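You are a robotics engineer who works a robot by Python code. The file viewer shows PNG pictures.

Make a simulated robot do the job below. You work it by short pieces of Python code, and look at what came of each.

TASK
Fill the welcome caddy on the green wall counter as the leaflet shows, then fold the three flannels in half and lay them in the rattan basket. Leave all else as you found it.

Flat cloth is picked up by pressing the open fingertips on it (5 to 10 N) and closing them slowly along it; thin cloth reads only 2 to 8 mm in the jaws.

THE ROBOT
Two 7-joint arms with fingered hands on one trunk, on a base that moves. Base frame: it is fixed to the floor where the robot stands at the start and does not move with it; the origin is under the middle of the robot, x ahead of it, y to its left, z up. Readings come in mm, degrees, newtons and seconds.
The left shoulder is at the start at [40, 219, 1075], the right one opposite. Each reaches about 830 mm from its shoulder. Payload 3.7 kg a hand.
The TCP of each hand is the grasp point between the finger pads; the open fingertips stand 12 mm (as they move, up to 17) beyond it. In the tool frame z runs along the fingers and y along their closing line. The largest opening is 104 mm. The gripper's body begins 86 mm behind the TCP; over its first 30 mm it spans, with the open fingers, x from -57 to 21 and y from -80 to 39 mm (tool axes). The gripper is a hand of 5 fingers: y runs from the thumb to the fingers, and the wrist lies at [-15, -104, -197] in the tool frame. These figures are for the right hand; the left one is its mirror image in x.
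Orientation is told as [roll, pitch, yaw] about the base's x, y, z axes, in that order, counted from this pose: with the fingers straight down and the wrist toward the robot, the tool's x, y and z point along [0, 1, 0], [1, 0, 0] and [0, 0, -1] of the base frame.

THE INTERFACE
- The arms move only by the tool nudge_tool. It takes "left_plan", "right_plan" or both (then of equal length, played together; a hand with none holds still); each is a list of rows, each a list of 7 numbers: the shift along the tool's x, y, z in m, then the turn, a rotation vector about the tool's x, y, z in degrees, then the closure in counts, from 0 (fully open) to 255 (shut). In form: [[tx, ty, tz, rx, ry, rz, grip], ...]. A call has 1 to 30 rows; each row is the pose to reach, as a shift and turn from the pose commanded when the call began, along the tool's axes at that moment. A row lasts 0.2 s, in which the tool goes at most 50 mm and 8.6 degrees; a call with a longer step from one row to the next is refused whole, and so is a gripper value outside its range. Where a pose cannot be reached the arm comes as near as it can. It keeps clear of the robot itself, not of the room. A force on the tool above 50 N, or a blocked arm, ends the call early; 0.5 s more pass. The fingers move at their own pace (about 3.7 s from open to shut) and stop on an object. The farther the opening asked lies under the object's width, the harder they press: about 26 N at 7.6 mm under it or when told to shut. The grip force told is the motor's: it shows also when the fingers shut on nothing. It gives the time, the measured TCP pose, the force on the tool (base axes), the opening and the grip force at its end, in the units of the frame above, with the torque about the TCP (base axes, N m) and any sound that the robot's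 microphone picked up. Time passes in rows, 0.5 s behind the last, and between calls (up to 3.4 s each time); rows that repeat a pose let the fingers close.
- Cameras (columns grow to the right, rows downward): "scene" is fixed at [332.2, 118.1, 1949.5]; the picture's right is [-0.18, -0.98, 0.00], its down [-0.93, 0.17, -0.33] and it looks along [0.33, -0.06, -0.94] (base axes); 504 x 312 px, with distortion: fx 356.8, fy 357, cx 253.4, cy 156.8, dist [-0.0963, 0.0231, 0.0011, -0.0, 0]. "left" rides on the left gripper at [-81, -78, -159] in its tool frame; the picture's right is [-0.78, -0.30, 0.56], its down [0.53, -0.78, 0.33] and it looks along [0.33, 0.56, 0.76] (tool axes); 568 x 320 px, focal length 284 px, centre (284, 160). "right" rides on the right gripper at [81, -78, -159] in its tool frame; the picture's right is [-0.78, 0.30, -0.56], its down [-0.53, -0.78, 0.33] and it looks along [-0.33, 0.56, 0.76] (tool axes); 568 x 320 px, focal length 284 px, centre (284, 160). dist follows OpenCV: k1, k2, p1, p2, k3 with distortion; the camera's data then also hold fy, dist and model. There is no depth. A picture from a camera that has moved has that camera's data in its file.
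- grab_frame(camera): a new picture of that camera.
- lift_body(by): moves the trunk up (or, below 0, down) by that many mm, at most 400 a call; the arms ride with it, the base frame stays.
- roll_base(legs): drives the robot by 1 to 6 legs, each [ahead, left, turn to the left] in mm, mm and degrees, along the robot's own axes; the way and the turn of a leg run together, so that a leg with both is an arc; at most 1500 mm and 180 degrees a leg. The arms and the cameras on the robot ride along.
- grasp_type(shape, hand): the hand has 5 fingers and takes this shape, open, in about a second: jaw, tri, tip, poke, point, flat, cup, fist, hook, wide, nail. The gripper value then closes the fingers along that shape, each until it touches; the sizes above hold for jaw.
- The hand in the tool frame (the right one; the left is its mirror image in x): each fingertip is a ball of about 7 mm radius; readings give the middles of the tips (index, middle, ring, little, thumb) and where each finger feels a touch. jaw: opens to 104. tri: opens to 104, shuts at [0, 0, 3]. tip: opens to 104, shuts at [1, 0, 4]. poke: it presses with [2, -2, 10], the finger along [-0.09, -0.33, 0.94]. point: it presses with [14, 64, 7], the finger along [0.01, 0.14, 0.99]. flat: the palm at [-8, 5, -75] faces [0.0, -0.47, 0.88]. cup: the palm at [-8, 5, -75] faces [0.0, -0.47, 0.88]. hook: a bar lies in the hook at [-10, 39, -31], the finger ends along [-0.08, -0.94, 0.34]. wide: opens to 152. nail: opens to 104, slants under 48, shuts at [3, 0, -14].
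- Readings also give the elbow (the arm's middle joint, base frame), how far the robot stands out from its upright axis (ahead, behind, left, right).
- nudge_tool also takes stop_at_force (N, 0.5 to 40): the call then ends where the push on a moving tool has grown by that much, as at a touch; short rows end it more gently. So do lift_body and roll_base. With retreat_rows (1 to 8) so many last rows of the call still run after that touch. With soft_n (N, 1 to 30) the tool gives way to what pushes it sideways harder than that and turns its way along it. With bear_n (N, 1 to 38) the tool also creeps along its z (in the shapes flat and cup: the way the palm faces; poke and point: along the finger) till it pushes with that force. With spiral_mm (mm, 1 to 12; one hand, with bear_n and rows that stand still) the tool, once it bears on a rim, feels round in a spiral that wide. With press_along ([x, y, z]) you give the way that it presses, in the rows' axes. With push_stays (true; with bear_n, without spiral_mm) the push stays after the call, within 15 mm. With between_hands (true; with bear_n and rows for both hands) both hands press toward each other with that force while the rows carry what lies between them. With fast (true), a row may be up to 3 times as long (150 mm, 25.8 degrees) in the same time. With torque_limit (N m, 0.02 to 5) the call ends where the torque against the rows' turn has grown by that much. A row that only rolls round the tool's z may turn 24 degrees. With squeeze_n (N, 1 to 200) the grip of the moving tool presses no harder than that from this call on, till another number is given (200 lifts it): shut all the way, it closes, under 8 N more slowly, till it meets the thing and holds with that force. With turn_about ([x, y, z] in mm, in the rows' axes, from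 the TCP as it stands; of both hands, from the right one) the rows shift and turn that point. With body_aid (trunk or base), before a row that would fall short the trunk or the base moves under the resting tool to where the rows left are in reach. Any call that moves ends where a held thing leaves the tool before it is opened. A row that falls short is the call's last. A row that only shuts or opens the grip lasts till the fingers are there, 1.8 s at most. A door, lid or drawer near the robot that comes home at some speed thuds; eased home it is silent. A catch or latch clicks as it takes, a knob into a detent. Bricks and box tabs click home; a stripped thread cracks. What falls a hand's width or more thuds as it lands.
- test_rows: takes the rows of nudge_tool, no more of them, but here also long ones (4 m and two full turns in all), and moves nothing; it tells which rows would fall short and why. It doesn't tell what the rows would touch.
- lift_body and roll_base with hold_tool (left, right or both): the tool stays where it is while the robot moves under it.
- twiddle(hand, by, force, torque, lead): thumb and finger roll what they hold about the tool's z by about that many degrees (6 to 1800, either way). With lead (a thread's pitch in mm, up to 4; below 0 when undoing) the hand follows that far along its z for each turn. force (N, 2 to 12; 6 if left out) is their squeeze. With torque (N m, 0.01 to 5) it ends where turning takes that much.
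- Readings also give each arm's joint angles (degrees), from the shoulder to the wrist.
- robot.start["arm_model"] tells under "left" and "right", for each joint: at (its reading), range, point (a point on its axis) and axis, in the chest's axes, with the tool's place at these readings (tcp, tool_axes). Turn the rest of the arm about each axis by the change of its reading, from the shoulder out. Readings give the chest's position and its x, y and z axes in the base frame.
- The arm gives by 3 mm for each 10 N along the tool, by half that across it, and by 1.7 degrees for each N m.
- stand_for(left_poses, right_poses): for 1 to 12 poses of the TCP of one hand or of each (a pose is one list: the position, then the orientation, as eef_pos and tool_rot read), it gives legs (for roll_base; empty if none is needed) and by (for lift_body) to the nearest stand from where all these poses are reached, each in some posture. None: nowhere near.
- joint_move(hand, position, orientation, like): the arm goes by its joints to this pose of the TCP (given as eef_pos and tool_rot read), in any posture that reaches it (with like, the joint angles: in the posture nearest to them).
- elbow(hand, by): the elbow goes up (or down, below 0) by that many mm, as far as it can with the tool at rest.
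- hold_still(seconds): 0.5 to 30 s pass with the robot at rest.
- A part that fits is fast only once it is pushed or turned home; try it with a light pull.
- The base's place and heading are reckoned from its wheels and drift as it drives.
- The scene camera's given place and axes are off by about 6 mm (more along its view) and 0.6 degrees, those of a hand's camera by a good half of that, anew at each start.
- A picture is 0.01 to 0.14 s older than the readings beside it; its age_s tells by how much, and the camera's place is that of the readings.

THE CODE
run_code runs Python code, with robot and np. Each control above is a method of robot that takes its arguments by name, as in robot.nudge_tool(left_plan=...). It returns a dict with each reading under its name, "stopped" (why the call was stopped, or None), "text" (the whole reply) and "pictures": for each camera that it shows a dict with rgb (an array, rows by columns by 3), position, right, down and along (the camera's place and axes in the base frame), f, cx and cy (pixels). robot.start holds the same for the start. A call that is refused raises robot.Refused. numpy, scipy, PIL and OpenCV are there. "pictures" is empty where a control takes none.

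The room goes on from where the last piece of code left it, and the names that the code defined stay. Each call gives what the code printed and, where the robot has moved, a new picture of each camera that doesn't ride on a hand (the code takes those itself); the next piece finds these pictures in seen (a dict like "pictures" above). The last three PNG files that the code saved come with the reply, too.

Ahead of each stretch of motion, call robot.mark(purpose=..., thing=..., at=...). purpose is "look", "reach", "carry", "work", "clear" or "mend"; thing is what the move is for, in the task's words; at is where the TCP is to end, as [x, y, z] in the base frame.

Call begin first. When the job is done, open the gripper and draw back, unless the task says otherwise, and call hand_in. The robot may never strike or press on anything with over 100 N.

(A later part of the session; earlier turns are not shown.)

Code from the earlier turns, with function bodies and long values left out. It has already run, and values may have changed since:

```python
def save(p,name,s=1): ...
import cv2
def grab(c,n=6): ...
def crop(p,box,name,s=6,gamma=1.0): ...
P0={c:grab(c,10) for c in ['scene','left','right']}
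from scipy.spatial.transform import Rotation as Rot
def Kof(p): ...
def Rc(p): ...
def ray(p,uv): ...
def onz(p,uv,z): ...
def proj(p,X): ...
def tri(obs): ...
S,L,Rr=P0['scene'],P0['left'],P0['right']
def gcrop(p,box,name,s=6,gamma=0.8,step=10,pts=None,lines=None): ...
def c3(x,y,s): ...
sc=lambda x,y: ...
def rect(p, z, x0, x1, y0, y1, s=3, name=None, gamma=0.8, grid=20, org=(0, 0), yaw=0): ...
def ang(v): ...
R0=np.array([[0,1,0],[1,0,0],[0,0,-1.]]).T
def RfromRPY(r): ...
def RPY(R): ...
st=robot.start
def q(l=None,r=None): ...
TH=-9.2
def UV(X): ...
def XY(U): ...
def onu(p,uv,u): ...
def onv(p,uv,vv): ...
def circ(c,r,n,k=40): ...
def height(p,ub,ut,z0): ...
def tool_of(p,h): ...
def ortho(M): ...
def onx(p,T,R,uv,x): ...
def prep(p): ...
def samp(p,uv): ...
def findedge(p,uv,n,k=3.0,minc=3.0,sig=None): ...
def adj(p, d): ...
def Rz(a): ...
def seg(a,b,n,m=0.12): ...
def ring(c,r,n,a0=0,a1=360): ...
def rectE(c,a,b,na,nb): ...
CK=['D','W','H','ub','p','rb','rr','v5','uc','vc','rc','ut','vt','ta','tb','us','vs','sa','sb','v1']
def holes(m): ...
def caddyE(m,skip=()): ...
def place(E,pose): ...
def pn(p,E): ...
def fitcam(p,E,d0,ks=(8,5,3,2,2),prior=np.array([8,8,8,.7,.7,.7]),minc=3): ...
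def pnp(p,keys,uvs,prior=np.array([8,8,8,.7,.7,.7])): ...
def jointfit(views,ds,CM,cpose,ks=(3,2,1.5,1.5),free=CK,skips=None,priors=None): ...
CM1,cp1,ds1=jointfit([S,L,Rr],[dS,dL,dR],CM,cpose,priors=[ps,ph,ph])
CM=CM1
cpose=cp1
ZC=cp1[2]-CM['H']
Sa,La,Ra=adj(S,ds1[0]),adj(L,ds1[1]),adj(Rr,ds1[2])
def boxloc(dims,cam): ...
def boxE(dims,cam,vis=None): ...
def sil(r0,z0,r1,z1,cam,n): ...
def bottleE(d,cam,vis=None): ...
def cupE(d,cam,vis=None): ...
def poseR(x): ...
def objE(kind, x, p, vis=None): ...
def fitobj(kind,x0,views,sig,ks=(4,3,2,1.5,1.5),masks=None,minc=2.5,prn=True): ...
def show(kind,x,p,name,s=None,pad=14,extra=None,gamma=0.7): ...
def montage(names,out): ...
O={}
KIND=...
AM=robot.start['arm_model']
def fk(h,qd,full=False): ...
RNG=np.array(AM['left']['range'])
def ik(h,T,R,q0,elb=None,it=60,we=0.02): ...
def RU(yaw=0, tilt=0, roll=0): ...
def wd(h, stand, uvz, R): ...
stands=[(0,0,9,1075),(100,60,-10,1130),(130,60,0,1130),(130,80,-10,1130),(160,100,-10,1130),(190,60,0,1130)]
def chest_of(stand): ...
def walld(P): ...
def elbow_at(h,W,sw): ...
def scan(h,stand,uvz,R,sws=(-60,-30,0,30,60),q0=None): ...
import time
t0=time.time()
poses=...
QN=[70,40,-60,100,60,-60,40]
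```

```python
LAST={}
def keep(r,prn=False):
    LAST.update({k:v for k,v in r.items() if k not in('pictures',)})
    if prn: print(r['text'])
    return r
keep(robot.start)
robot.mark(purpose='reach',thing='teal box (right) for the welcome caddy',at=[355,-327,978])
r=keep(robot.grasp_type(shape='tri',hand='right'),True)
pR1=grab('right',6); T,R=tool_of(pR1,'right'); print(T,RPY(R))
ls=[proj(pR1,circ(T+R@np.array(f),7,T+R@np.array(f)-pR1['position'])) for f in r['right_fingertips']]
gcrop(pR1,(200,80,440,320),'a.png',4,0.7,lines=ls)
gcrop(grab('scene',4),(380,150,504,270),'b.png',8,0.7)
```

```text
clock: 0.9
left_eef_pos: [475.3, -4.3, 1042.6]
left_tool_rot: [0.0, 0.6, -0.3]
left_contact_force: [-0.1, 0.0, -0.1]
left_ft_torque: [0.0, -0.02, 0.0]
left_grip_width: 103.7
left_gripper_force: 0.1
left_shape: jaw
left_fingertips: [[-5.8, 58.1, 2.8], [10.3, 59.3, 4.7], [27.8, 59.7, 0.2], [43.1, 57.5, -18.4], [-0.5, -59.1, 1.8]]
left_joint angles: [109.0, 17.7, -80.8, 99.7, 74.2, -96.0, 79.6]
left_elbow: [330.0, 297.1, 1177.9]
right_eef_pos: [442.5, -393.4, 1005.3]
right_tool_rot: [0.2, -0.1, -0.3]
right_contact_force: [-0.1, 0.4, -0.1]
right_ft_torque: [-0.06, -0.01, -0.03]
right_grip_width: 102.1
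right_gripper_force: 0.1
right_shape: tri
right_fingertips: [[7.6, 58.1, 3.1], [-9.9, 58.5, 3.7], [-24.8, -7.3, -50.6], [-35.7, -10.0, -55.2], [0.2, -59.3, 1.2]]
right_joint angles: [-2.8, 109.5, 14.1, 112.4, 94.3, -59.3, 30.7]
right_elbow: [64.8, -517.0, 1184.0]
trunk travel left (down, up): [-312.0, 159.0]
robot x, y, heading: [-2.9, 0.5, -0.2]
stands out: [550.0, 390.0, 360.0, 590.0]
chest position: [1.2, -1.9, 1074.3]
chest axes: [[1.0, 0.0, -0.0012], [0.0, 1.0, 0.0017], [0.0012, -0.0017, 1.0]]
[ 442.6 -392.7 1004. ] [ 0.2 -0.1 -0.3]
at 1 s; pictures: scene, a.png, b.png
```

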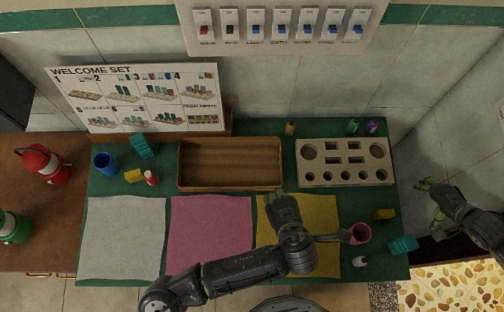

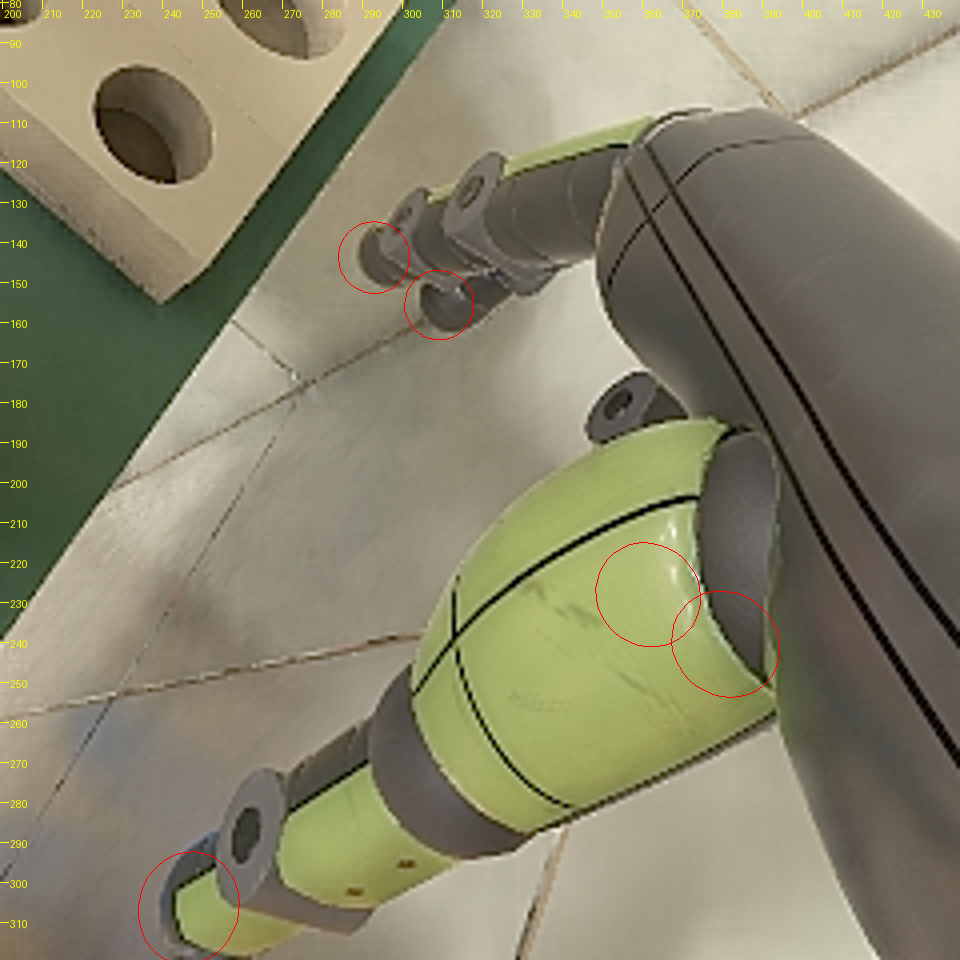

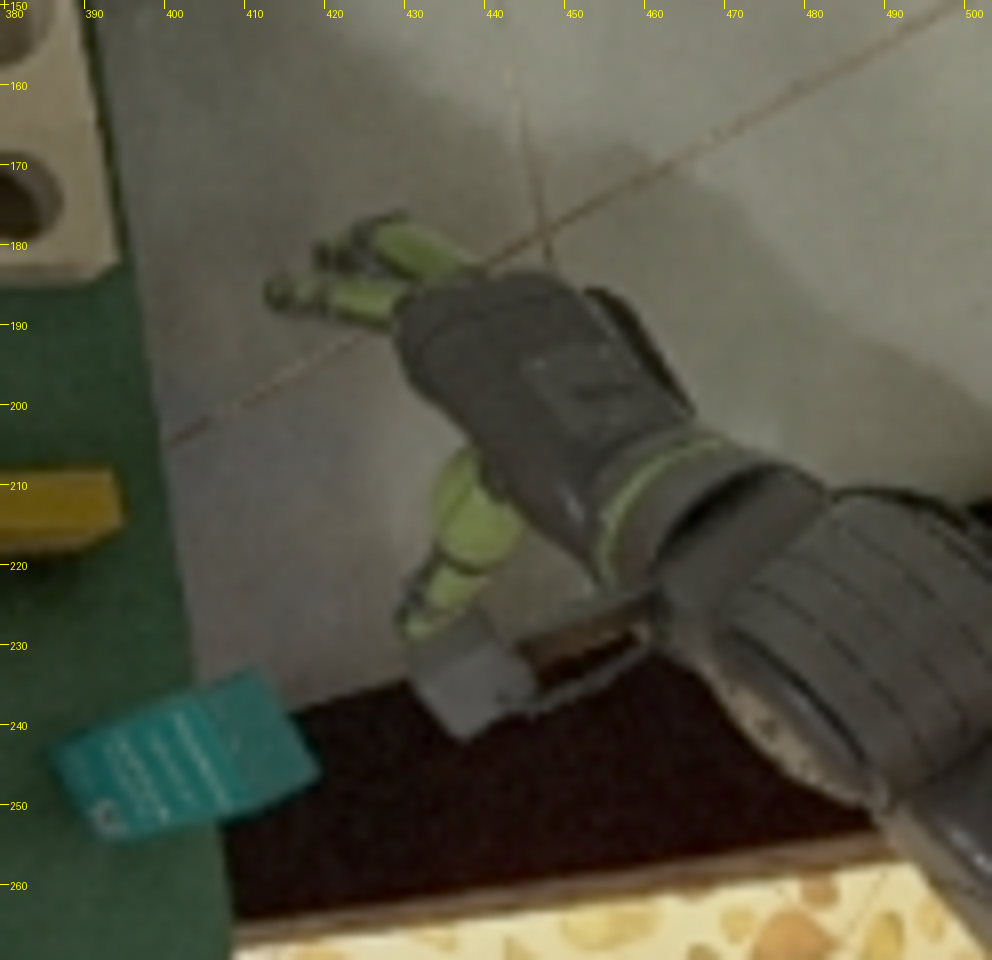

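```python
from scipy.spatial.transform import Slerp
from scipy.interpolate import PchipInterpolator
GRIP={'left':0,'right':0}
def cur(h):
    return np.array(LAST[h+'_eef_pos'],float),RfromRPY(LAST[h+'_tool_rot'])
def gval(w): return int(np.clip(round(255*(1-w/103.)),0,255))
def path(T0,R0_,wps,vmax=38,wmax=7.0,n=None,rad=35):
    # wps: list of (pos,R or None); corners are rounded; returns list of (pos,R)
    Ps=[np.array(T0,float)]; Rs=[R0_]
    for p,R in wps: Ps.append(np.array(p,float)); Rs.append(Rs[-1] if R is None else R)
    Ps=np.array(Ps); rr=Rot.from_matrix(np.array(Rs))
    dl=np.linalg.norm(np.diff(Ps,axis=0),axis=1); da=np.degrees((rr[1:]*rr[:-1].inv()).magnitude())
    cost=np.maximum(np.maximum(dl/vmax,da/wmax),1e-3); s=np.r_[0,np.cumsum(cost)]
    N=max(int(np.ceil(s[-1]+1.2)),2)
    if n: N=max(N,n)
    t=np.arange(1,N+1); w=np.minimum(1,np.minimum(t/2.0+0.05,(N+1-t)/2.0+0.0)); u=np.cumsum(w); u=u/u[-1]*s[-1]
    lin=lambda x:np.c_[[np.interp(x,s,Ps[:,k]) for k in range(3)]].T
    out=[]; sl=Slerp(s,rr)
    for x in u:
        hw=min(rad/vmax*0.7,x,s[-1]-x); p=lin(np.linspace(x-hw,x+hw,9)).mean(0)
        out.append((p,sl([min(x,s[-1])])[0].as_matrix()))
    return out
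def torows(T0,R0_,ps,g):
    rows=[]
    for i,(p,R) in enumerate(ps):
        gi=g[i] if hasattr(g,'__len__') else g
        rows.append([*np.round(R0_.T@(p-T0)/1000,5).tolist(),*np.round(np.degrees(Rot.from_matrix(R0_.T@R).as_rotvec()),3).tolist(),int(gi)])
    return rows
def plan(h,wps,g=None,n=None,**kw):
    T0,R0_=cur(h); g=GRIP[h] if g is None else g
    return torows(T0,R0_,path(T0,R0_,wps,n=n,**kw),g)
def test(**kw):
    r=robot.test_rows(**{k+'_plan':v for k,v in kw.items()}); print(r['text']); return r
def brief(r,hs):
    print('t',r.get('clock'),'stopped',r['stopped'],'base',r.get('robot x, y, heading'),'chest',r.get('chest position'))
    for h in hs:
        print(h,r[h+'_eef_pos'],'UV',UV(r[h+'_eef_pos']),r[h+'_tool_rot'],'F',r[h+'_contact_force'],'M',r[h+'_ft_torque'],'w',r[h+'_grip_width'],'gf',r[h+'_gripper_force'])
        print('   q',r[h+'_joint angles'],'elbowUV',UV(r[h+'_elbow']),'tips',r[h+'_fingertips'])
    known=('clock','left_','right_','trunk travel','robot x','stands out','chest ')
    ex=[l for l in r['text'].split('\n') if l.strip() and (not l.startswith(known) or 'touch' in l)]
    if ex: print('  |',' | '.join(ex))
def go(left=None,right=None,**kw):
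    a={}
    if left is not None: a['left_plan']=left
    if right is not None: a['right_plan']=right
    r=keep(robot.nudge_tool(**a,**kw))
    for h,pl in(('left',left),('right',right)):
        if pl is not None: GRIP[h]=pl[-1][6]
    brief(r,[h for h,pl in(('left',left),('right',right)) if pl is not None]); return r
def RY(yaw): return Rz(yaw)@R0
tp=O['tealR']
pre=np.array([tp[0],tp[1],1030.])
rows=plan('right',[((430,-385,1040),RY(-12)),(pre,RY(-77.3))],g=gval(56))
print(len(rows)); r=test(right=rows); print(r.keys())
rows2=plan('right',[((430,-385,1040),RY(-12)),(pre,RY(-77.3)),(pre-[0,0,58],None)],g=gval(56)); test(right=rows2)
rows3=plan('right',[((430,-385,1040),RY(-12)),(pre,RY(-77.3)),(pre-[0,0,58],None),(pre+[0,0,20],None),((590,-270,1050),RY(0))],g=gval(56),vmax=60,wmax=12); test(right=rows3)
```

```text
13
every row is in reach
right fingertips at the last pose, as now bent (base frame): [[375.0, -380.0, 1028.0], [358.0, -385.0, 1027.0], [328.0, -323.0, 1081.0], [317.0, -324.0, 1087.0], [341.0, -268.0, 1029.0]]
dict_keys(['stopped', 'text', 'every row is in reach', 'right fingertips at the last pose, as now bent (base frame)', 'pictures'])
every row is in reach
right fingertips at the last pose, as now bent (base frame): [[375.0, -381.0, 970.0], [359.0, -385.0, 969.0], [328.0, -323.0, 1023.0], [317.0, -324.0, 1029.0], [341.0, -268.0, 971.0]]
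every row is in reach
right fingertips at the last pose, as now bent (base frame): [[647.0, -261.0, 1049.0], [648.0, -278.0, 1048.0], [581.0, -294.0, 1102.0], [579.0, -305.0, 1108.0], [530.0, -269.0, 1050.0]]
at 1 s; pictures: scene
```

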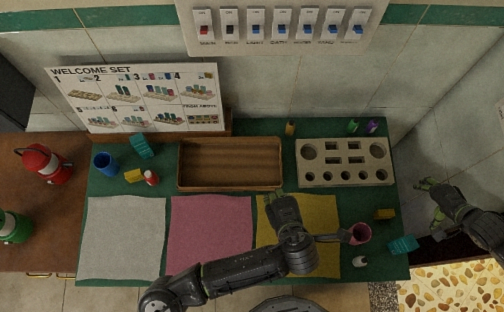

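```python
go(right=rows)
IM=[]
def shot(h,tag,n=6):
    p=grab(h,n); p['tag']=tag; p['hand']=h; p['st']=dict(LAST); IM.append(p); return p
p=shot('right','tealR_pre'); T,R=tool_of(p,'right'); print(T,RPY(R),R.T@(p['position']-cur('right')[0]))
ls=[proj(p,circ(T+R@np.array(f),7,T+R@np.array(f)-p['position'])) for f in LAST['right_fingertips']]
gcrop(p,(0,0,568,320),'a.png',2.6,0.7,step=20,lines=ls,pts=proj(p,objE('box',O['tealR'],p)[0]))
```

```text
t 4.6 stopped None base [-2.9, 0.5, -0.2] chest [1.3, -1.2, 1074.4]
right [354.6, -325.3, 1031.8] UV [ 402.  -264.4 1031.8] [0.1, -0.1, -77.1] F [-0.2, -0.1, -0.2] M [0.01, -0.04, 0.02] w 55.7 gf 0.1
   q [-14.7, 136.5, 33.0, 125.5, 103.8, -96.3, 128.8] elbowUV [ 184.1 -405.8 1301.1] tips [[9.1, 34.6, 3.6], [-8.9, 35.6, 4.2], [-24.0, -7.5, -54.4], [-36.2, -7.7, -61.2], [-0.3, -35.9, 3.3]]
  | right joints allow a turn about the tool's z of: [60.0, -280.0]
[ 355.3 -324.5 1030.4] [  0.1  -0.2 -77.1] [  81.8  -78.6 -157.6]
at 5 s; pictures: scene, a.png
```

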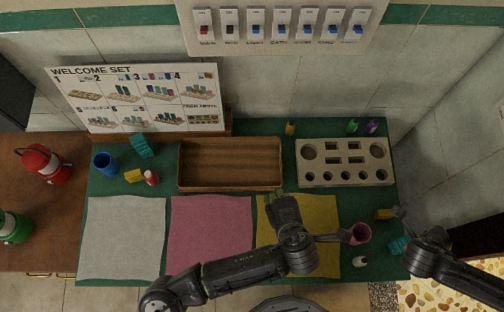

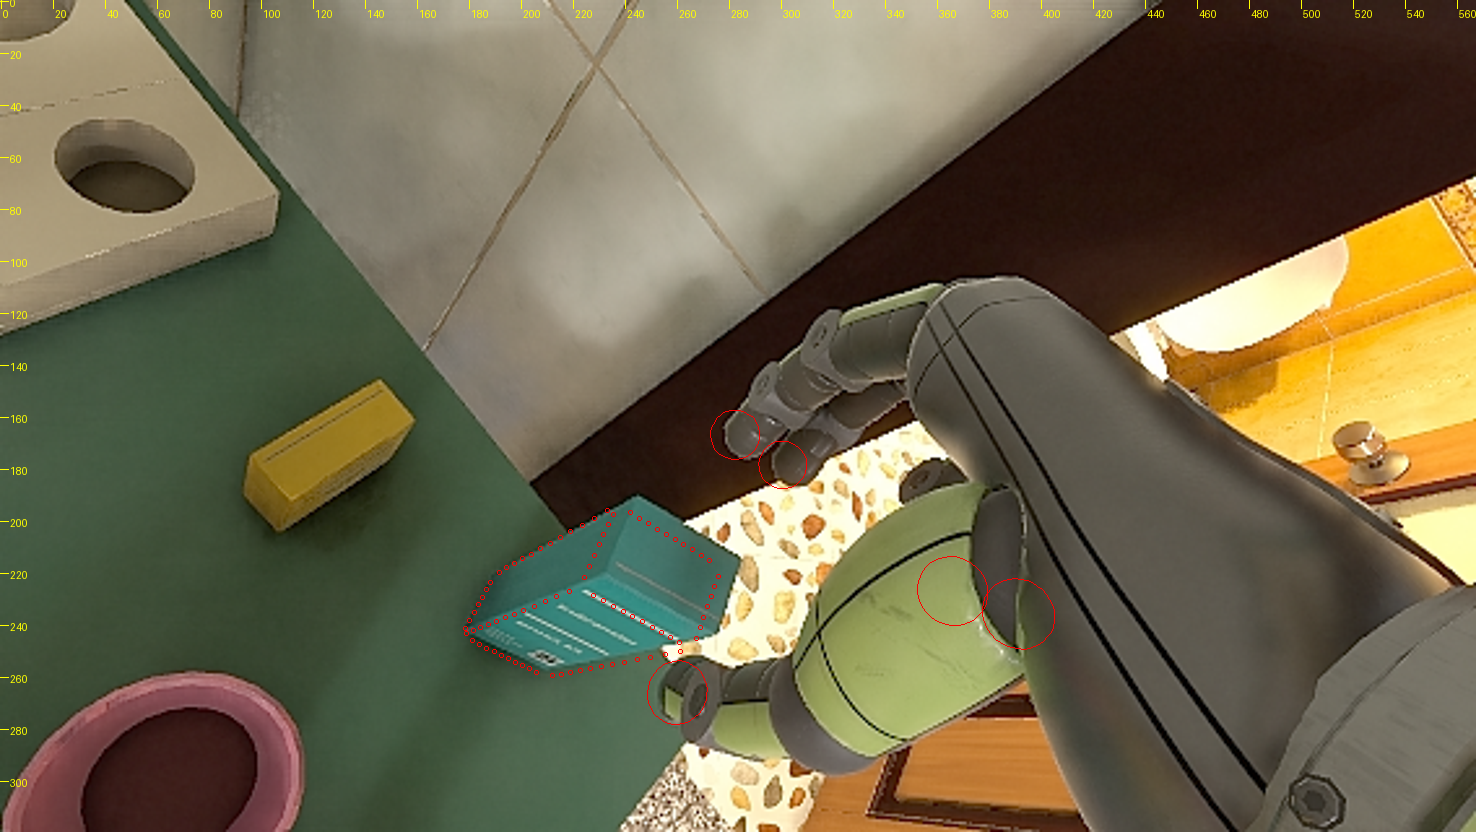

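```python
# ---------- bundle adjustment ----------
PAR={}; PRI={}
def addpar(n,x,sig,x0=None): PAR[n]=np.array(x,float); PRI[n]=(np.array(x if x0 is None else x0,float),np.array(sig,float)*np.ones(len(x)))
addpar('scene',ds1[0],[4,4,7,.45,.45,.45],np.zeros(6))
for h in('left','right'):
    addpar('he_'+h,np.zeros(6),[2.5,2.5,2.5,.3,.3,.3]); addpar('dq_'+h,np.zeros(7),.2); addpar('arm_'+h,np.zeros(6),[1,1,1,.08,.08,.08])
addpar('base0',np.zeros(3),[.01,.01,.001]); STAND=0
addpar('CM',[CM[k] for k in CK],5); addpar('zc',[ZC],15); addpar('caddy',[cpose[0],cpose[1],cpose[3]],[20,20,5])
DIM={'teal':('box',[25.7,40,135],[2,2,10]),'soap':('box',[19.9,49.8,48],[2,2,5]),'cup':('cup',[26.8,29,82.5],[2,2,6]),'bot':('bottle',[14.2,58,7.2,65.5,80],[1,.001,1,3,4]),'red':('bottle',[18.3,52,10,58,68],[1,.001,2,4,5])}
for k,(kd,d,s) in DIM.items(): addpar('dim_'+k,d,s)
TYP=dict(purple='bot',amber='bot',green='bot',white='bot',red='red',soapR='soap',soapL='soap',tealL='teal',tealR='teal',blue='cup',pink='cup')
for k in O: addpar('o_'+k,[O[k][0],O[k][1],O[k][3]],[20,20,15 if KIND[k]=='box' else .001])
def cmd(P=None): P=P or PAR; return dict(zip(CK,P['CM']))
def cpo(P=None): P=P or PAR; return np.array([P['caddy'][0],P['caddy'][1],P['zc'][0]+P['CM'][CK.index('H')],P['caddy'][2]])
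def ox(k,P=None): P=P or PAR; o=P['o_'+k]; return np.r_[o[0],o[1],P['zc'][0],o[2],0,0,P['dim_'+TYP[k]]]
def twist(p,axis,pt):
    R=Rc(p); a=np.array(axis,float); return np.r_[R.T@np.cross(np.radians(a),np.array(p['position'])-pt),R.T@a]
def camlin(p):
    if 'lin' in p: return p['lin']
    if 'dist' in p: p['lin']={'scene':np.eye(6)}; return p['lin']
    h=p['hand']; s=p['st']; C=np.array(s['chest axes']).T; B=np.array(s['chest position']); R=Rc(p)
    _,_,pts,ax=fk(h,s[h+'_joint angles'],True); sh=lambda v:np.r_[R.T@np.array(v,float),0,0,0]
    n='eps_'+p['tag']; addpar(n,np.zeros(6),[.6,.6,.6,.08,.08,.08])
    p['lin']={'he_'+h:np.eye(6),n:np.eye(6),'dq_'+h:np.array([twist(p,C@a,C@q+B) for a,q in zip(ax,pts)]).T,
      'arm_'+h:np.array([sh(C[:,i]) for i in range(3)]+[twist(p,C[:,i],B) for i in range(3)]).T,
      'base%d'%p['stand']:np.array([sh([1,0,0]),sh([0,1,0]),twist(p,[0,0,1],B)]).T}
    return p['lin']
def camd(p,P=None): P=P or PAR; return sum(M@P[n] for n,M in camlin(p).items())
def cam(p): return adj(p,camd(p))
def hecam(p): return adj(p,PAR['he_'+p['hand']])
OBS=[]
def gE(ob,P,c):
    t=ob['what']
    if t=='caddy': return place(caddyE(cmd(P),ob.get('skip',())),cpo(P))
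    return objE(KIND[t],ox(t,P),c,ob.get('vis'))
def deps(ob): return ['CM','zc','caddy'] if ob['what']=='caddy' else ['o_'+ob['what'],'zc','dim_'+TYP[ob['what']]]
def measure(ob,k):
    p=ob['p']; c=cam(p); t=ob['what']
    if t!='caddy' and KIND[t]=='box':
        x=ox(t); ob['vis']=boxloc(x[6:],poseR(x).T@(c['position']-x[:3]))
    E=gE(ob,PAR,c); a,n=pn(c,E); e,ok=findedge(p,a,n,max(k*(.6 if 'dist' in p else 1),1.25),2.5)
    ok&=((E[0]-c['position'])@c['along'])>20
    if ob.get('mask'): ok&=ob['mask'](a,E[0],c)
    ob.update(e=e,n=n,ok=ok)
def resid(ob,P,d):
    c=adj(ob['p'],d); ok=ob['ok']; return ((proj(c,gE(ob,P,c)[0][ok])-ob['e'][ok])*ob['n'][ok]).sum(1)
LINOBS=[]  # (func(P)->res, dep names)
def solve(iters=2,free=None,obs=None,cau=0.4):
    obs=OBS if obs is None else obs
    for ob in obs: camlin(ob['p'])
    names=[n for n in PAR if free is None or n in free]; off={}; N=0
    for n in names: off[n]=N; N+=len(PAR[n])
    for it in range(iters):
        H=np.zeros((N,N)); g=np.zeros(N)
        for n in names:
            i=off[n]; x0,s=PRI[n]; ii=np.arange(i,i+len(x0)); H[ii,ii]+=1/s**2; g[ii]+=(PAR[n]-x0)/s**2
        def dd(fun,n,r):
            J=np.zeros((len(r),len(PAR[n])))
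            for j in range(len(PAR[n])):
                P=dict(PAR); P[n]=PAR[n].copy(); P[n][j]+=.01; J[:,j]=(fun(P)-r)/.01
            return J
        for ob in obs:
            if ob['ok'].sum()==0: continue
            d=camd(ob['p']); r=resid(ob,PAR,d); J=np.zeros((len(r),N))
            Jd=np.array([(resid(ob,PAR,d+.01*np.eye(6)[j])-r)/.01 for j in range(6)]).T
            for n,M in camlin(ob['p']).items():
                if n in off: J[:,off[n]:off[n]+M.shape[1]]+=Jd@M
            for n in deps(ob):
                if n in off: J[:,off[n]:off[n]+len(PAR[n])]+=dd(lambda P:resid(ob,P,d),n,r)
            w=1/(1+(r/cau)**2)/(0.8 if 'dist' in ob['p'] else 0.6)**2
            H+=J.T@(J*w[:,None]); g+=J.T@(w*r); ob['med']=np.median(np.abs(r))
        for fun,dp in LINOBS:
            r=fun(PAR); J=np.zeros((len(r),N))
            for n in dp:
                if n in off: J[:,off[n]:off[n]+len(PAR[n])]+=dd(fun,n,r)
            H+=J.T@J; g+=J.T@r
        dx=-np.linalg.solve(H,g)
        for n in names: PAR[n]=PAR[n]+dx[off[n]:off[n]+len(PAR[n])]
    sd=np.sqrt(np.diag(np.linalg.inv(H))); return {n:sd[off[n]:off[n]+len(PAR[n])] for n in names}
def rep(sd,names=None):
    for n in (names or sd): print(n,np.round(PAR[n],2).tolist(),'+-',np.round(sd[n],2).tolist())
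for c in('left','right'): P0[c].update(tag='init_'+c,hand=c,st=dict(robot.start),stand=0)
p1=IM[0]; p1['stand']=0
for p_,d_ in((L,ds1[1]),(Rr,ds1[2])):
    camlin(p_); PAR['eps_'+p_['tag']]=d_.copy()
hi=lambda a,X,c:X[:,2]>ZC+22
for p_,ws in((S,['caddy','purple','amber','green','white','soapR','pink']),(L,['caddy','amber']),(Rr,['caddy','purple','soapR','pink'])):
    for w in ws:
        ob=dict(p=p_,what=w)
        if p_ is Rr and w=='purple': ob['mask']=hi
        measure(ob,2); OBS.append(ob)
# fingertips: seen ball centres (read by eye), depend on the hand-eye error only
gcrop(p1,(250,140,330,290),'a.png',7,0.6); gcrop(p1,(170,180,295,270),'b.png',10,0.6)
sd=solve(4); rep(sd,['scene','he_left','he_right','zc','caddy','CM'])
```

```text
scene [1.99, -1.32, -4.16, 0.42, 0.36, 0.09] +- [3.26, 3.24, 4.98, 0.18, 0.18, 0.23]
he_left [1.02, -1.98, 2.19, 0.17, -0.29, -0.14] +- [2.08, 2.02, 2.09, 0.24, 0.23, 0.25]
he_right [-1.68, 0.72, -2.81, -0.11, -0.25, -0.15] +- [2.05, 2.1, 2.08, 0.24, 0.23, 0.24]
zc [860.99] +- [3.47]
caddy [645.07, -243.5, -9.05] +- [2.61, 2.43, 0.24]
CM [155.36, 301.85, 30.37, -49.88, 56.17, 15.26, 19.39, -112.6, 32.06, 112.4, 28.29, 51.56, 37.17, 28.32, 42.63, 1.33, 37.14, 22.44, 52.79, 116.3] +- [1.11, 1.84, 0.75, 0.41, 0.35, 0.11, 0.2, 0.71, 0.38, 0.7, 0.21, 0.47, 0.35, 0.52, 0.52, 0.29, 0.29, 0.33, 0.47, 0.73]
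at 5 s; pictures: a.png, b.png
```

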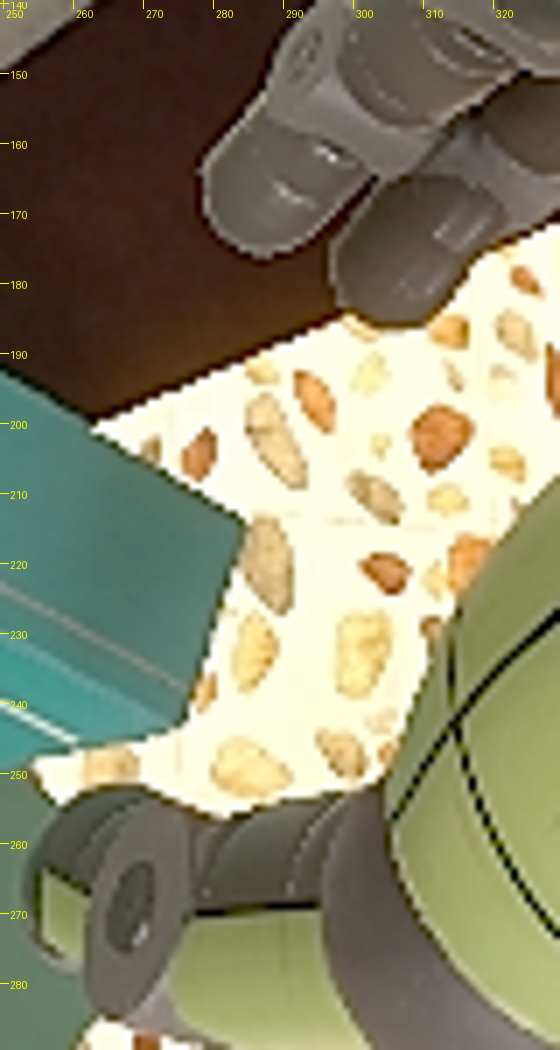

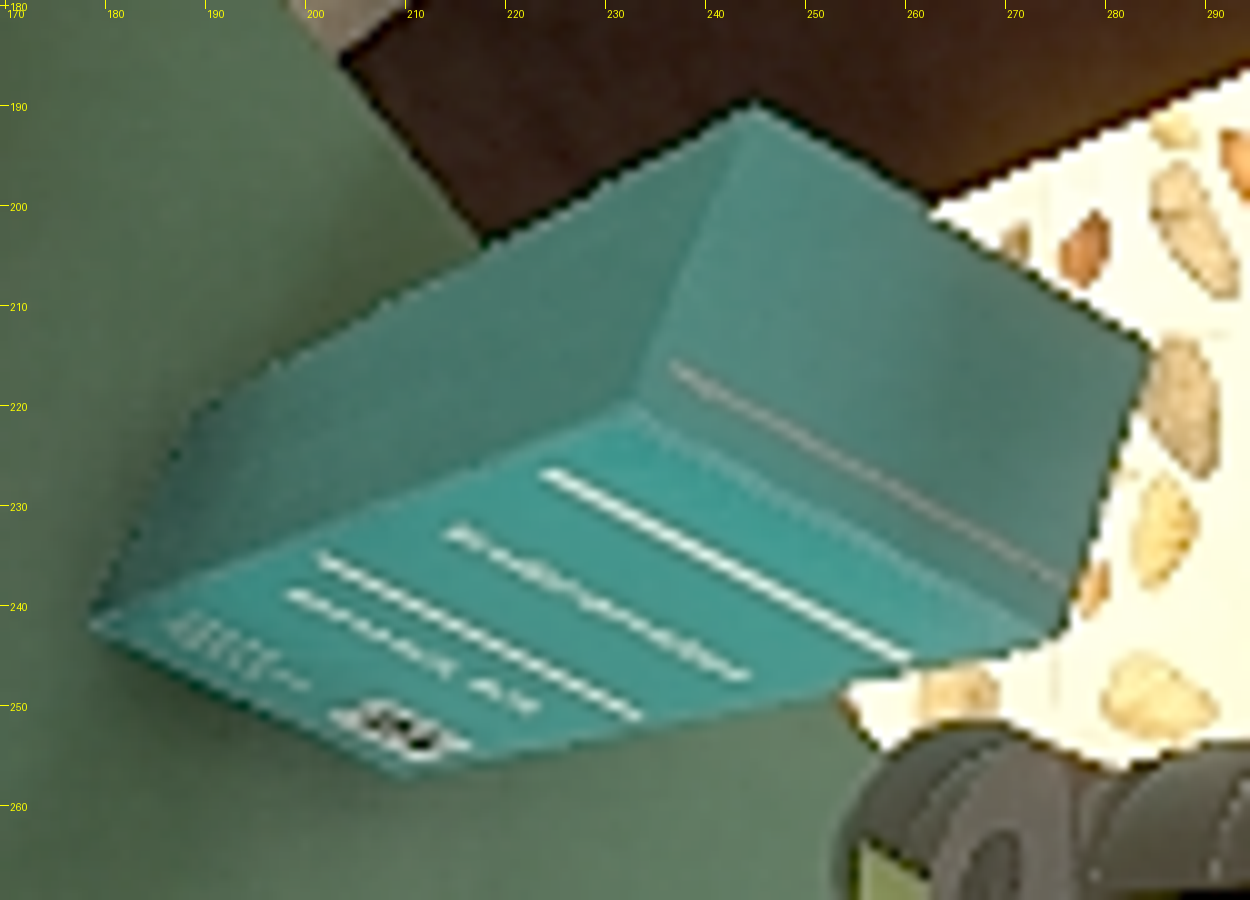

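```python
def toolpose(p):
    return tool_of(p,p['hand'])
CAMP={'left':np.array([-81.3,-79.0,-158.4]),'right':np.array([81.6,-78.3,-157.8])}
def addtip(p,tipxyz,uv,sig=1.2):
    h=p['hand']; T,R=tool_of(p,h); X=T+R@np.array(tipxyz)
    LINOBS.append((lambda P:(proj(adj(p,P['he_'+h]),X)[0]-uv)/sig,['he_'+h]))
ft=p1['st']['right_fingertips']
addtip(p1,ft[0],(287.3,167)); addtip(p1,ft[1],(306,177.5)); addtip(p1,ft[4],(264,265.5),2.5)
ft=st['right_fingertips']; addtip(Rr,ft[2],(332.7,164.6)); addtip(Rr,ft[1],(314.5,155.5)); addtip(Rr,ft[0],(299.5,144.5),1.8)
ft=st['left_fingertips']; addtip(L,ft[2],(235.5,167.3)); addtip(L,ft[1],(254.3,159)); addtip(L,ft[0],(269.5,147),1.8); addtip(L,ft[4],(318.5,313),3)
def corners(x): 
    a,b,h=x[6:9]; return np.array([[i*a/2,j*b/2,k*h] for k in(0,1) for i in(-1,1) for j in(-1,1)])@poseR(x).T+x[:3]
print(proj(cam(p1),corners(ox('tealR'))))
```

```text
[[211.3 254.7]
 [179.8 238.9]
 [220.9 233.9]
 [191.3 218. ]
 [274.7 241.5]
 [231.6 217.1]
 [284.7 212.5]
 [245.  187.8]]
at 5 s; pictures: none, as the robot has not moved
```

```python
def addobs(p,w,ks=(4,3,2),mask=None,skip=(),free=None):
    ob=dict(p=p,what=w,mask=mask,skip=skip); OBS.append(ob); camlin(p)
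    for k in ks:
        measure(ob,k)
        solve(1,free=free,obs=None,cau=k/3)
    return ob
def remeasure(k=1.5,it=2):
    for ob in OBS:
        if not ob.get('frozen'): measure(ob,k)
    return solve(it)
cs=[(210.5,257.3),(178.3,242.2),None,(189,220.5),(275.5,243),(232.6,219.8),(284.7,214),(245,189.3)]
idx=[i for i,c in enumerate(cs) if c]
tmp=(lambda P:(proj(adj(p1,camd(p1,P)),corners(ox('tealR',P))[idx])-np.array([cs[i] for i in idx])).ravel()/.6,['o_tealR','dim_teal','zc']+list(camlin(p1)))
LINOBS.append(tmp); solve(3)
t0=time.time()
for w in ['tealR','soapR','pink','caddy']: addobs(p1,w,(3,2) if w!='soapR' else (5,3,2))
LINOBS.remove(tmp)
addobs(S,'tealR',(2,)); addobs(S,'tealL',(3,2)); addobs(Rr,'tealR',(3,2))
sd=remeasure(); sd=remeasure(); print(time.time()-t0)
rep(sd,['scene','he_left','he_right','dq_right','zc','caddy','CM','dim_teal','dim_soap','dim_cup','dim_bot','o_tealR','eps_tealR_pre','eps_init_right'])
print([(ob['p'].get('tag','S'),ob['what'],int(ob['ok'].sum()),round(ob['med'],2)) for ob in OBS])
def overlay(p,name,box=(0,0,568,320),s=2.6,extra=None,gamma=.7):
    c=cam(p); pts=[proj(c,gE(ob,PAR,c)[0][ob['ok']]) for ob in OBS if ob['p'] is p and ob['ok'].any()]
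    if extra is not None: pts.append(extra)
    gcrop(p,box,name,s,gamma,step=20,pts=np.vstack(pts))
overlay(p1,'a.png',(0,0,320,320),3.5)
def local(p,X):
    # world point -> told base frame near this pose (arm errors taken out)
    c=cam(p); k=hecam(p); return k['position']+Rc(k)@Rc(c).T@(np.array(X)-c['position'])
def localR(p,R): return Rc(hecam(p))@Rc(cam(p)).T@R
x=ox('tealR'); top=local(p1,x[:3]+[0,0,x[8]]); print('top',top,'bottom',local(p1,x[:3]),Rot.from_matrix(localR(p1,poseR(x))).as_euler('xyz',degrees=True),cur('right')[0])
```

```text
2.9189655780792236
scene [1.36, 0.79, -2.2, 0.6, 0.41, 0.11] +- [2.97, 2.86, 4.29, 0.14, 0.15, 0.18]
he_left [2.57, -2.26, 3.22, 0.21, -0.19, -0.08] +- [0.96, 0.97, 1.6, 0.22, 0.21, 0.23]
he_right [-1.72, -0.57, -2.38, -0.15, -0.2, -0.15] +- [0.55, 0.67, 0.98, 0.15, 0.11, 0.2]
dq_right [-0.06, 0.01, -0.01, 0.2, 0.05, -0.04, -0.05] +- [0.15, 0.15, 0.16, 0.14, 0.13, 0.15, 0.18]
zc [859.92] +- [2.44]
caddy [646.63, -244.03, -9.03] +- [1.75, 1.49, 0.19]
CM [154.63, 301.76, 31.74, -50.36, 56.11, 15.25, 19.49, -112.6, 31.63, 112.34, 28.32, 51.16, 37.12, 28.35, 42.63, 0.87, 37.11, 22.46, 52.74, 116.3] +- [0.94, 1.59, 0.59, 0.34, 0.3, 0.1, 0.14, 0.61, 0.33, 0.61, 0.19, 0.43, 0.32, 0.51, 0.51, 0.27, 0.26, 0.32, 0.44, 0.63]
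dim_teal [25.55, 39.52, 140.34] +- [0.2, 0.31, 1.08]
dim_soap [20.04, 49.73, 49.57] +- [0.19, 0.31, 0.6]
dim_cup [26.29, 29.06, 84.03] +- [0.27, 0.26, 1.06]
dim_bot [14.41, 58.0, 7.15, 66.5, 81.52] +- [0.18, 0.0, 0.22, 0.68, 0.69]
o_tealR [356.3, -325.01, -76.61] +- [1.17, 1.39, 0.32]
eps_tealR_pre [-0.07, -0.17, 0.19, 0.02, -0.01, -0.01] +- [0.54, 0.53, 0.53, 0.07, 0.08, 0.07]
eps_init_right [-0.17, 0.07, -0.34, -0.02, -0.01, 0.0] +- [0.53, 0.57, 0.53, 0.07, 0.08, 0.07]
[('S', 'caddy', 350, np.float64(0.12)), ('S', 'purple', 51, np.float64(0.29)), ('S', 'amber', 55, np.float64(0.14)), ('S', 'green', 55, np.float64(0.2)), ('S', 'white', 57, np.float64(0.12)), ('S', 'soapR', 77, np.float64(0.13)), ('S', 'pink', 60, np.float64(0.21)), ('init_left', 'caddy', 189, np.float64(0.08)), ('init_left', 'amber', 56, np.float64(0.22)), ('init_right', 'caddy', 224, np.float64(0.1)), ('init_right', 'purple', 35, np.float64(0.14)), ('init_right', 'soapR', 68, np.float64(0.17)), ('init_right', 'pink', 31, np.float64(0.1)), ('tealR_pre', 'tealR', 84, np.float64(0.17)), ('tealR_pre', 'soapR', 84, np.float64(0.14)), ('tealR_pre', 'pink', 41, np.float64(0.29)), ('tealR_pre', 'caddy', 47, np.float64(0.14)), ('S', 'tealR', 83, np.float64(0.24)), ('S', 'tealL', 68, np.float64(0.13)), ('init_right', 'tealR', 41, np.float64(0.18))]
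top [ 357.9 -324.9 1001.5] bottom [ 358.5 -324.7  861.1] [  0.3   0.  -76.8] [ 354.6 -325.3 1031.8]
at 5 s; pictures: a.png
```

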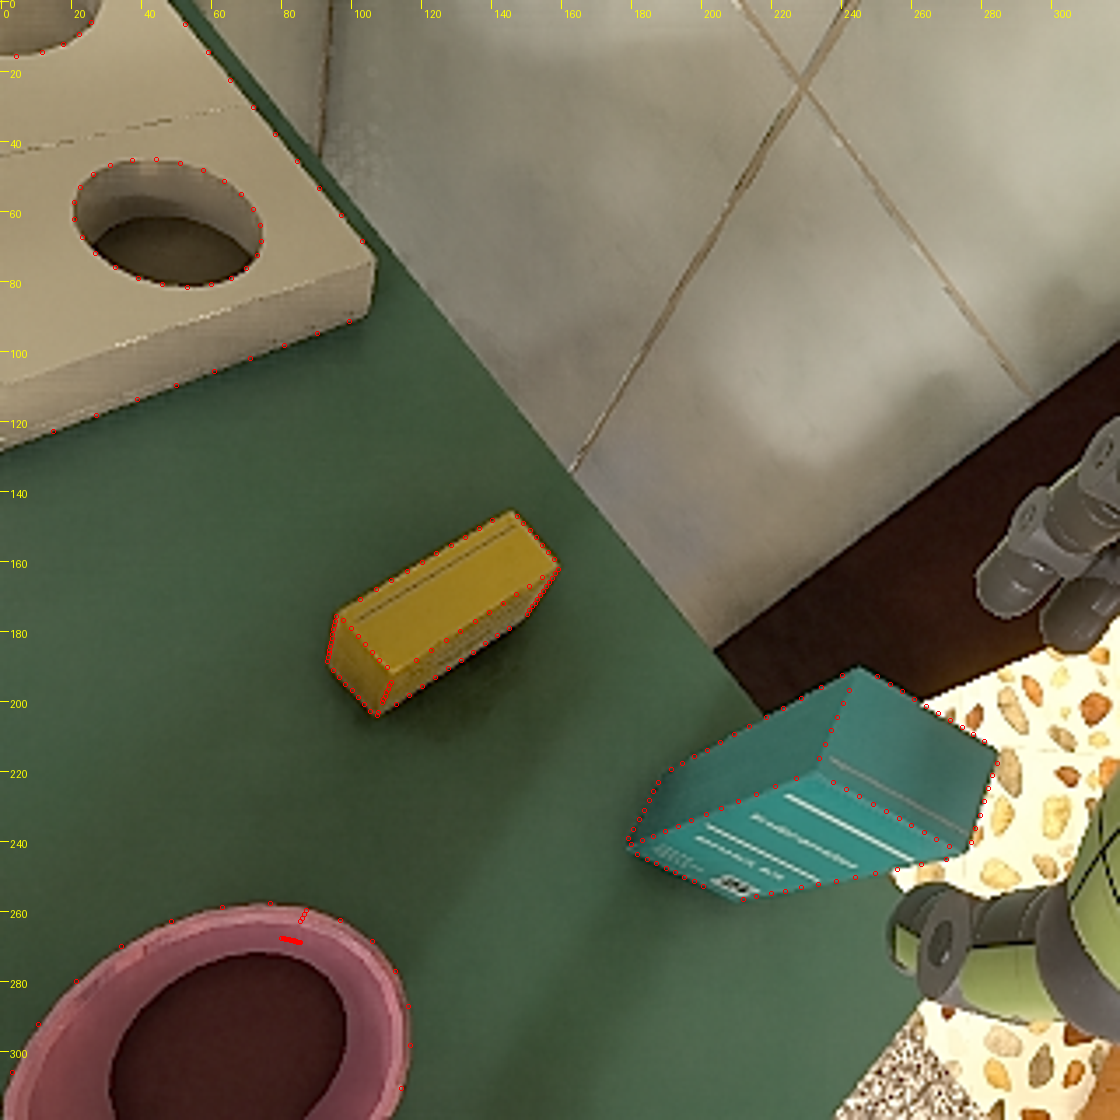

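```python
def shot(h,tag,n=6):
    p=grab(h,n); p.update(tag=tag,hand=h,st=dict(LAST),stand=STAND); IM.append(p); return p
def closerows(rows,k=1,g=255): return rows+[rows[-1][:6]+[g] for i in range(k)]
G=np.array([358.0,-324.9,985.5]); RG=RY(-76.8)
robot.mark(purpose='reach',thing='teal box (right)',at=G.tolist())
rows=plan('right',[(G,RG)],g=gval(42),vmax=16)
go(right=closerows(rows,2),squeeze_n=15)
p2=shot('right','tealR_grip'); 
c=cam(p2); gcrop(p2,(150,100,420,320),'a.png',4.5,0.7,pts=proj(c,objE('box',ox('tealR'),c)[0]))
```

```text
t 7.8 stopped None base [-2.9, 0.5, -0.2] chest [1.3, -1.2, 1074.4]
right [358.2, -325.2, 984.9] UV [ 405.6 -263.7  984.9] [0.1, -0.1, -77.1] F [-0.2, 0.1, 0.2] M [-0.01, -0.05, 0.01] w 20.5 gf 15.3
   q [-20.0, 136.7, 30.2, 129.2, 98.8, -91.0, 135.0] elbowUV [ 204.6 -401.4 1292. ] tips [[7.9, 17.2, 3.8], [-8.1, 17.9, 3.0], [-24.8, -7.4, -61.7], [-35.6, -7.1, -66.8], [0.9, -17.9, 3.4]]
  | right_touch: [[8.7, 11.9, 4.1], [-7.8, 12.8, 3.6], -, -, [0.1, -12.9, 3.0]] | right joints allow a turn about the tool's z of: [60.0, -290.0]
at 8 s; pictures: scene, a.png
```

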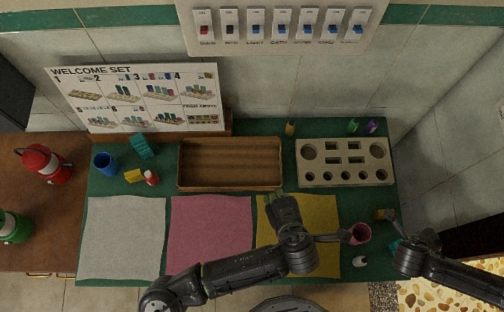

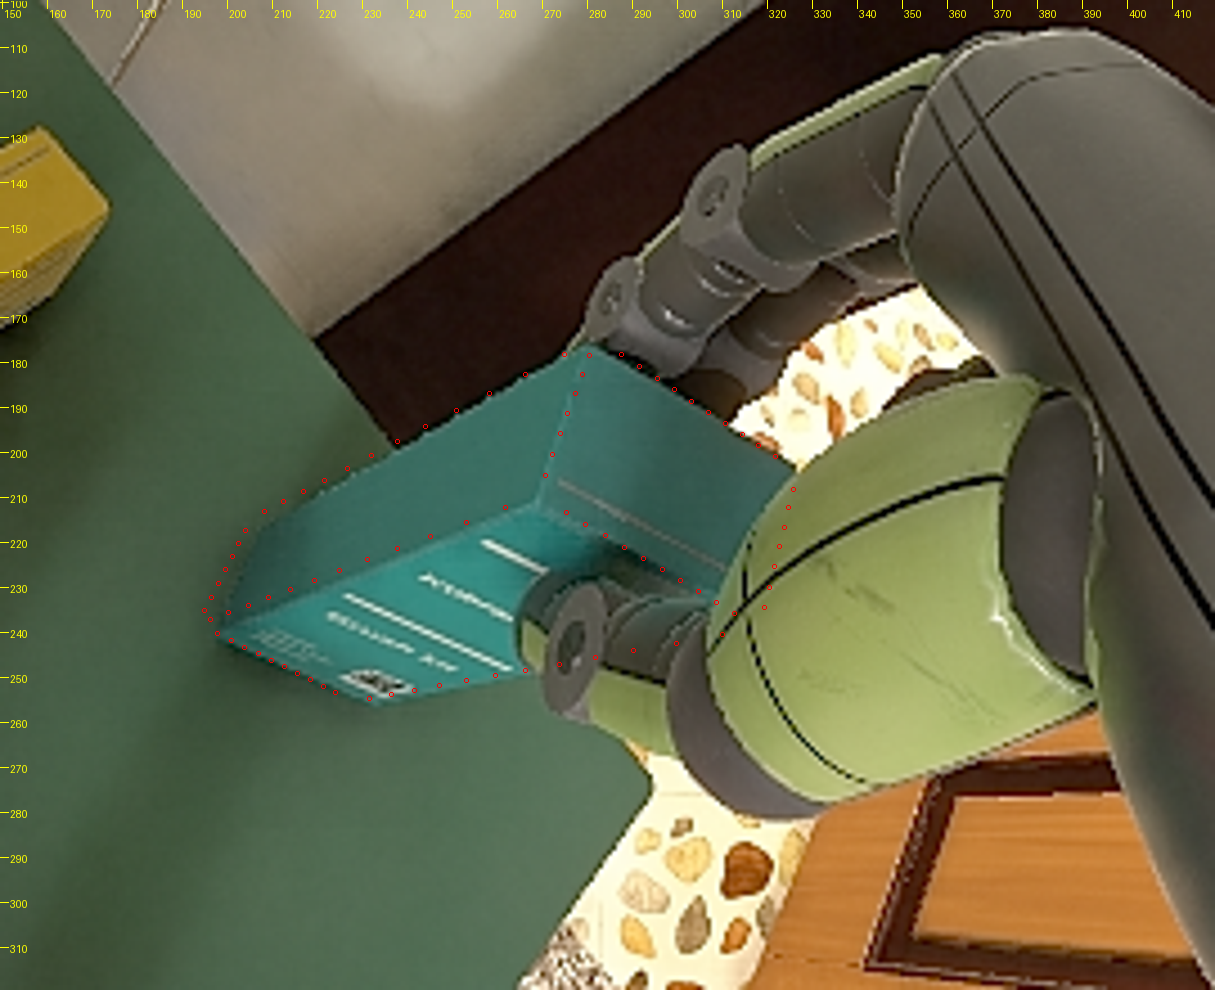

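```python
from matplotlib.path import Path as MPath
```

```text
Traceback (most recent call last):
  File "code22", line 2, in <module>
    from matplotlib.path import Path as MPath
ModuleNotFoundError: No module named 'matplotlib'
at 8 s; pictures: none, as the robot has not moved
```

```python
def inpoly(a,poly):
    poly=np.array(poly,np.float32); return np.array([cv2.pointPolygonTest(poly,(float(u),float(v)),False)>=0 for u,v in a])
THUMB=[(261,232),(274,222),(304,226),(318,203),(345,178),(345,110),(400,100),(568,220),(568,320),(330,300),(290,272),(264,260)]
def handmask(h,poly=None):
    poly=np.array(poly or THUMB,float)
    if h=='left': poly=np.c_[565-poly[:,0],poly[:,1]+5]
    return lambda a,X,c=None:~inpoly(a,poly)
def intool(p,x):
    T,R=tool_of(p,p['hand']); return R.T@(x[:3]-T),R.T@poseR(x)
def fromtool(p,tr,dims):
    T,R=tool_of(p,p['hand']); e=Rot.from_matrix(R@tr[1]).as_euler('xyz',degrees=True)
    return np.r_[T+R@tr[0],e[2],e[0],e[1],dims]
x=ox('tealR'); x[:3]=local(p1,x[:3])
xh=fitobj('box',x,[hecam(p2)],[3,3,3,3,2,2,0,0,0],masks=[handmask('right')])
HELD={'right':intool(p2,xh)}; print(HELD['right'][0],'top',HELD['right'][0]+HELD['right'][1]@[0,0,140])
robot.mark(purpose='carry',thing='teal box (right) to the welcome caddy',at=[350,-345,1056])
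r=keep(robot.lift_body(by=70)); brief(r,['right'])
if r['stopped'] is None and r['right_grip_width']>15:
    r=keep(robot.roll_base(legs=[[137,133,-24]])); brief(r,['right','left']); print(UV(r['robot x, y, heading']))
    STAND=1; addpar('base1',np.zeros(3),[6,6,.8])
    p3=shot('right','tealR_drv'); pl=shot('left','left_drv')
    save(p3,'a.png',2); save(pl,'b.png',2)
```

```text
box [355.0, -326.8, 858.5, -74.2, -1.1, 0.3, 25.5, 39.5, 140.3] UV [ 402.7 -265.8  858.5] n [68] med 0.09 sd [0.2, 0.3, 0.8, 0.3, 0.1, 0.1]
[ -3.5   0.8 126.5] top [ -0.7   1.7 -13.5]
t 9.2 stopped None base [-2.9, 0.5, -0.2] chest [2.4, -1.2, 1144.2]
right [358.5, -324.9, 1054.2] UV [ 405.8 -263.4 1054.2] [0.1, -0.1, -77.1] F [-0.2, -0.3, -0.3] M [0.03, -0.03, 0.01] w 20.2 gf 14.8
   q [-20.5, 136.2, 30.9, 129.3, 98.6, -91.7, 135.2] elbowUV [ 206.2 -403.1 1360.1] tips [[7.9, 17.2, 3.8], [-8.2, 18.6, 3.8], [-25.0, -5.0, -65.5], [-36.9, -6.2, -71.2], [0.9, -17.9, 3.4]]
  | right_touch: [[8.5, 12.2, 4.0], [-8.9, 12.6, 2.3], -, -, [-0.3, -12.6, 2.8]]
t 11.4 stopped None base [156.2, 98.5, -23.8] chest [159.0, 97.0, 1144.4]
right [353.6, -343.3, 1055.0] UV [ 403.9 -282.3 1055. ] [0.1, -0.1, -101.0] F [-0.5, 0.7, 0.0] M [-0.07, -0.06, 0.03] w 19.5 gf 15.0
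   q [-20.4, 136.2, 31.0, 129.3, 98.6, -91.8, 135.1] elbowUV [ 163.7 -329.9 1360. ] tips [[10.0, 17.1, 4.1], [-8.6, 17.1, 3.1], [-25.3, -4.4, -65.4], [-36.9, -6.2, -71.2], [0.8, -18.3, 3.3]]
left [590.3, -97.8, 1113.1] UV [ 598.3   -2.2 1113.1] [-0.1, 0.6, -24.1] F [0.1, 0.0, 0.2] M [0.0, 0.02, -0.01] w 103.7 gf 0.0
   q [109.1, 17.6, -80.7, 99.7, 74.2, -96.2, 79.7] elbowUV [ 533.8  325.6 1249. ] tips [[-5.8, 58.1, 2.8], [10.3, 59.3, 4.7], [27.8, 59.7, 0.2], [43.1, 57.5, -18.4], [-0.5, -59.1, 1.8]]
  | right_touch: [[9.5, 11.1, 4.4], [-9.2, 13.1, 3.1], -, -, [0.7, -12.9, 3.9]]
[138.4 122.2 -23.8]
at 11 s; pictures: scene, a.png, b.png
```

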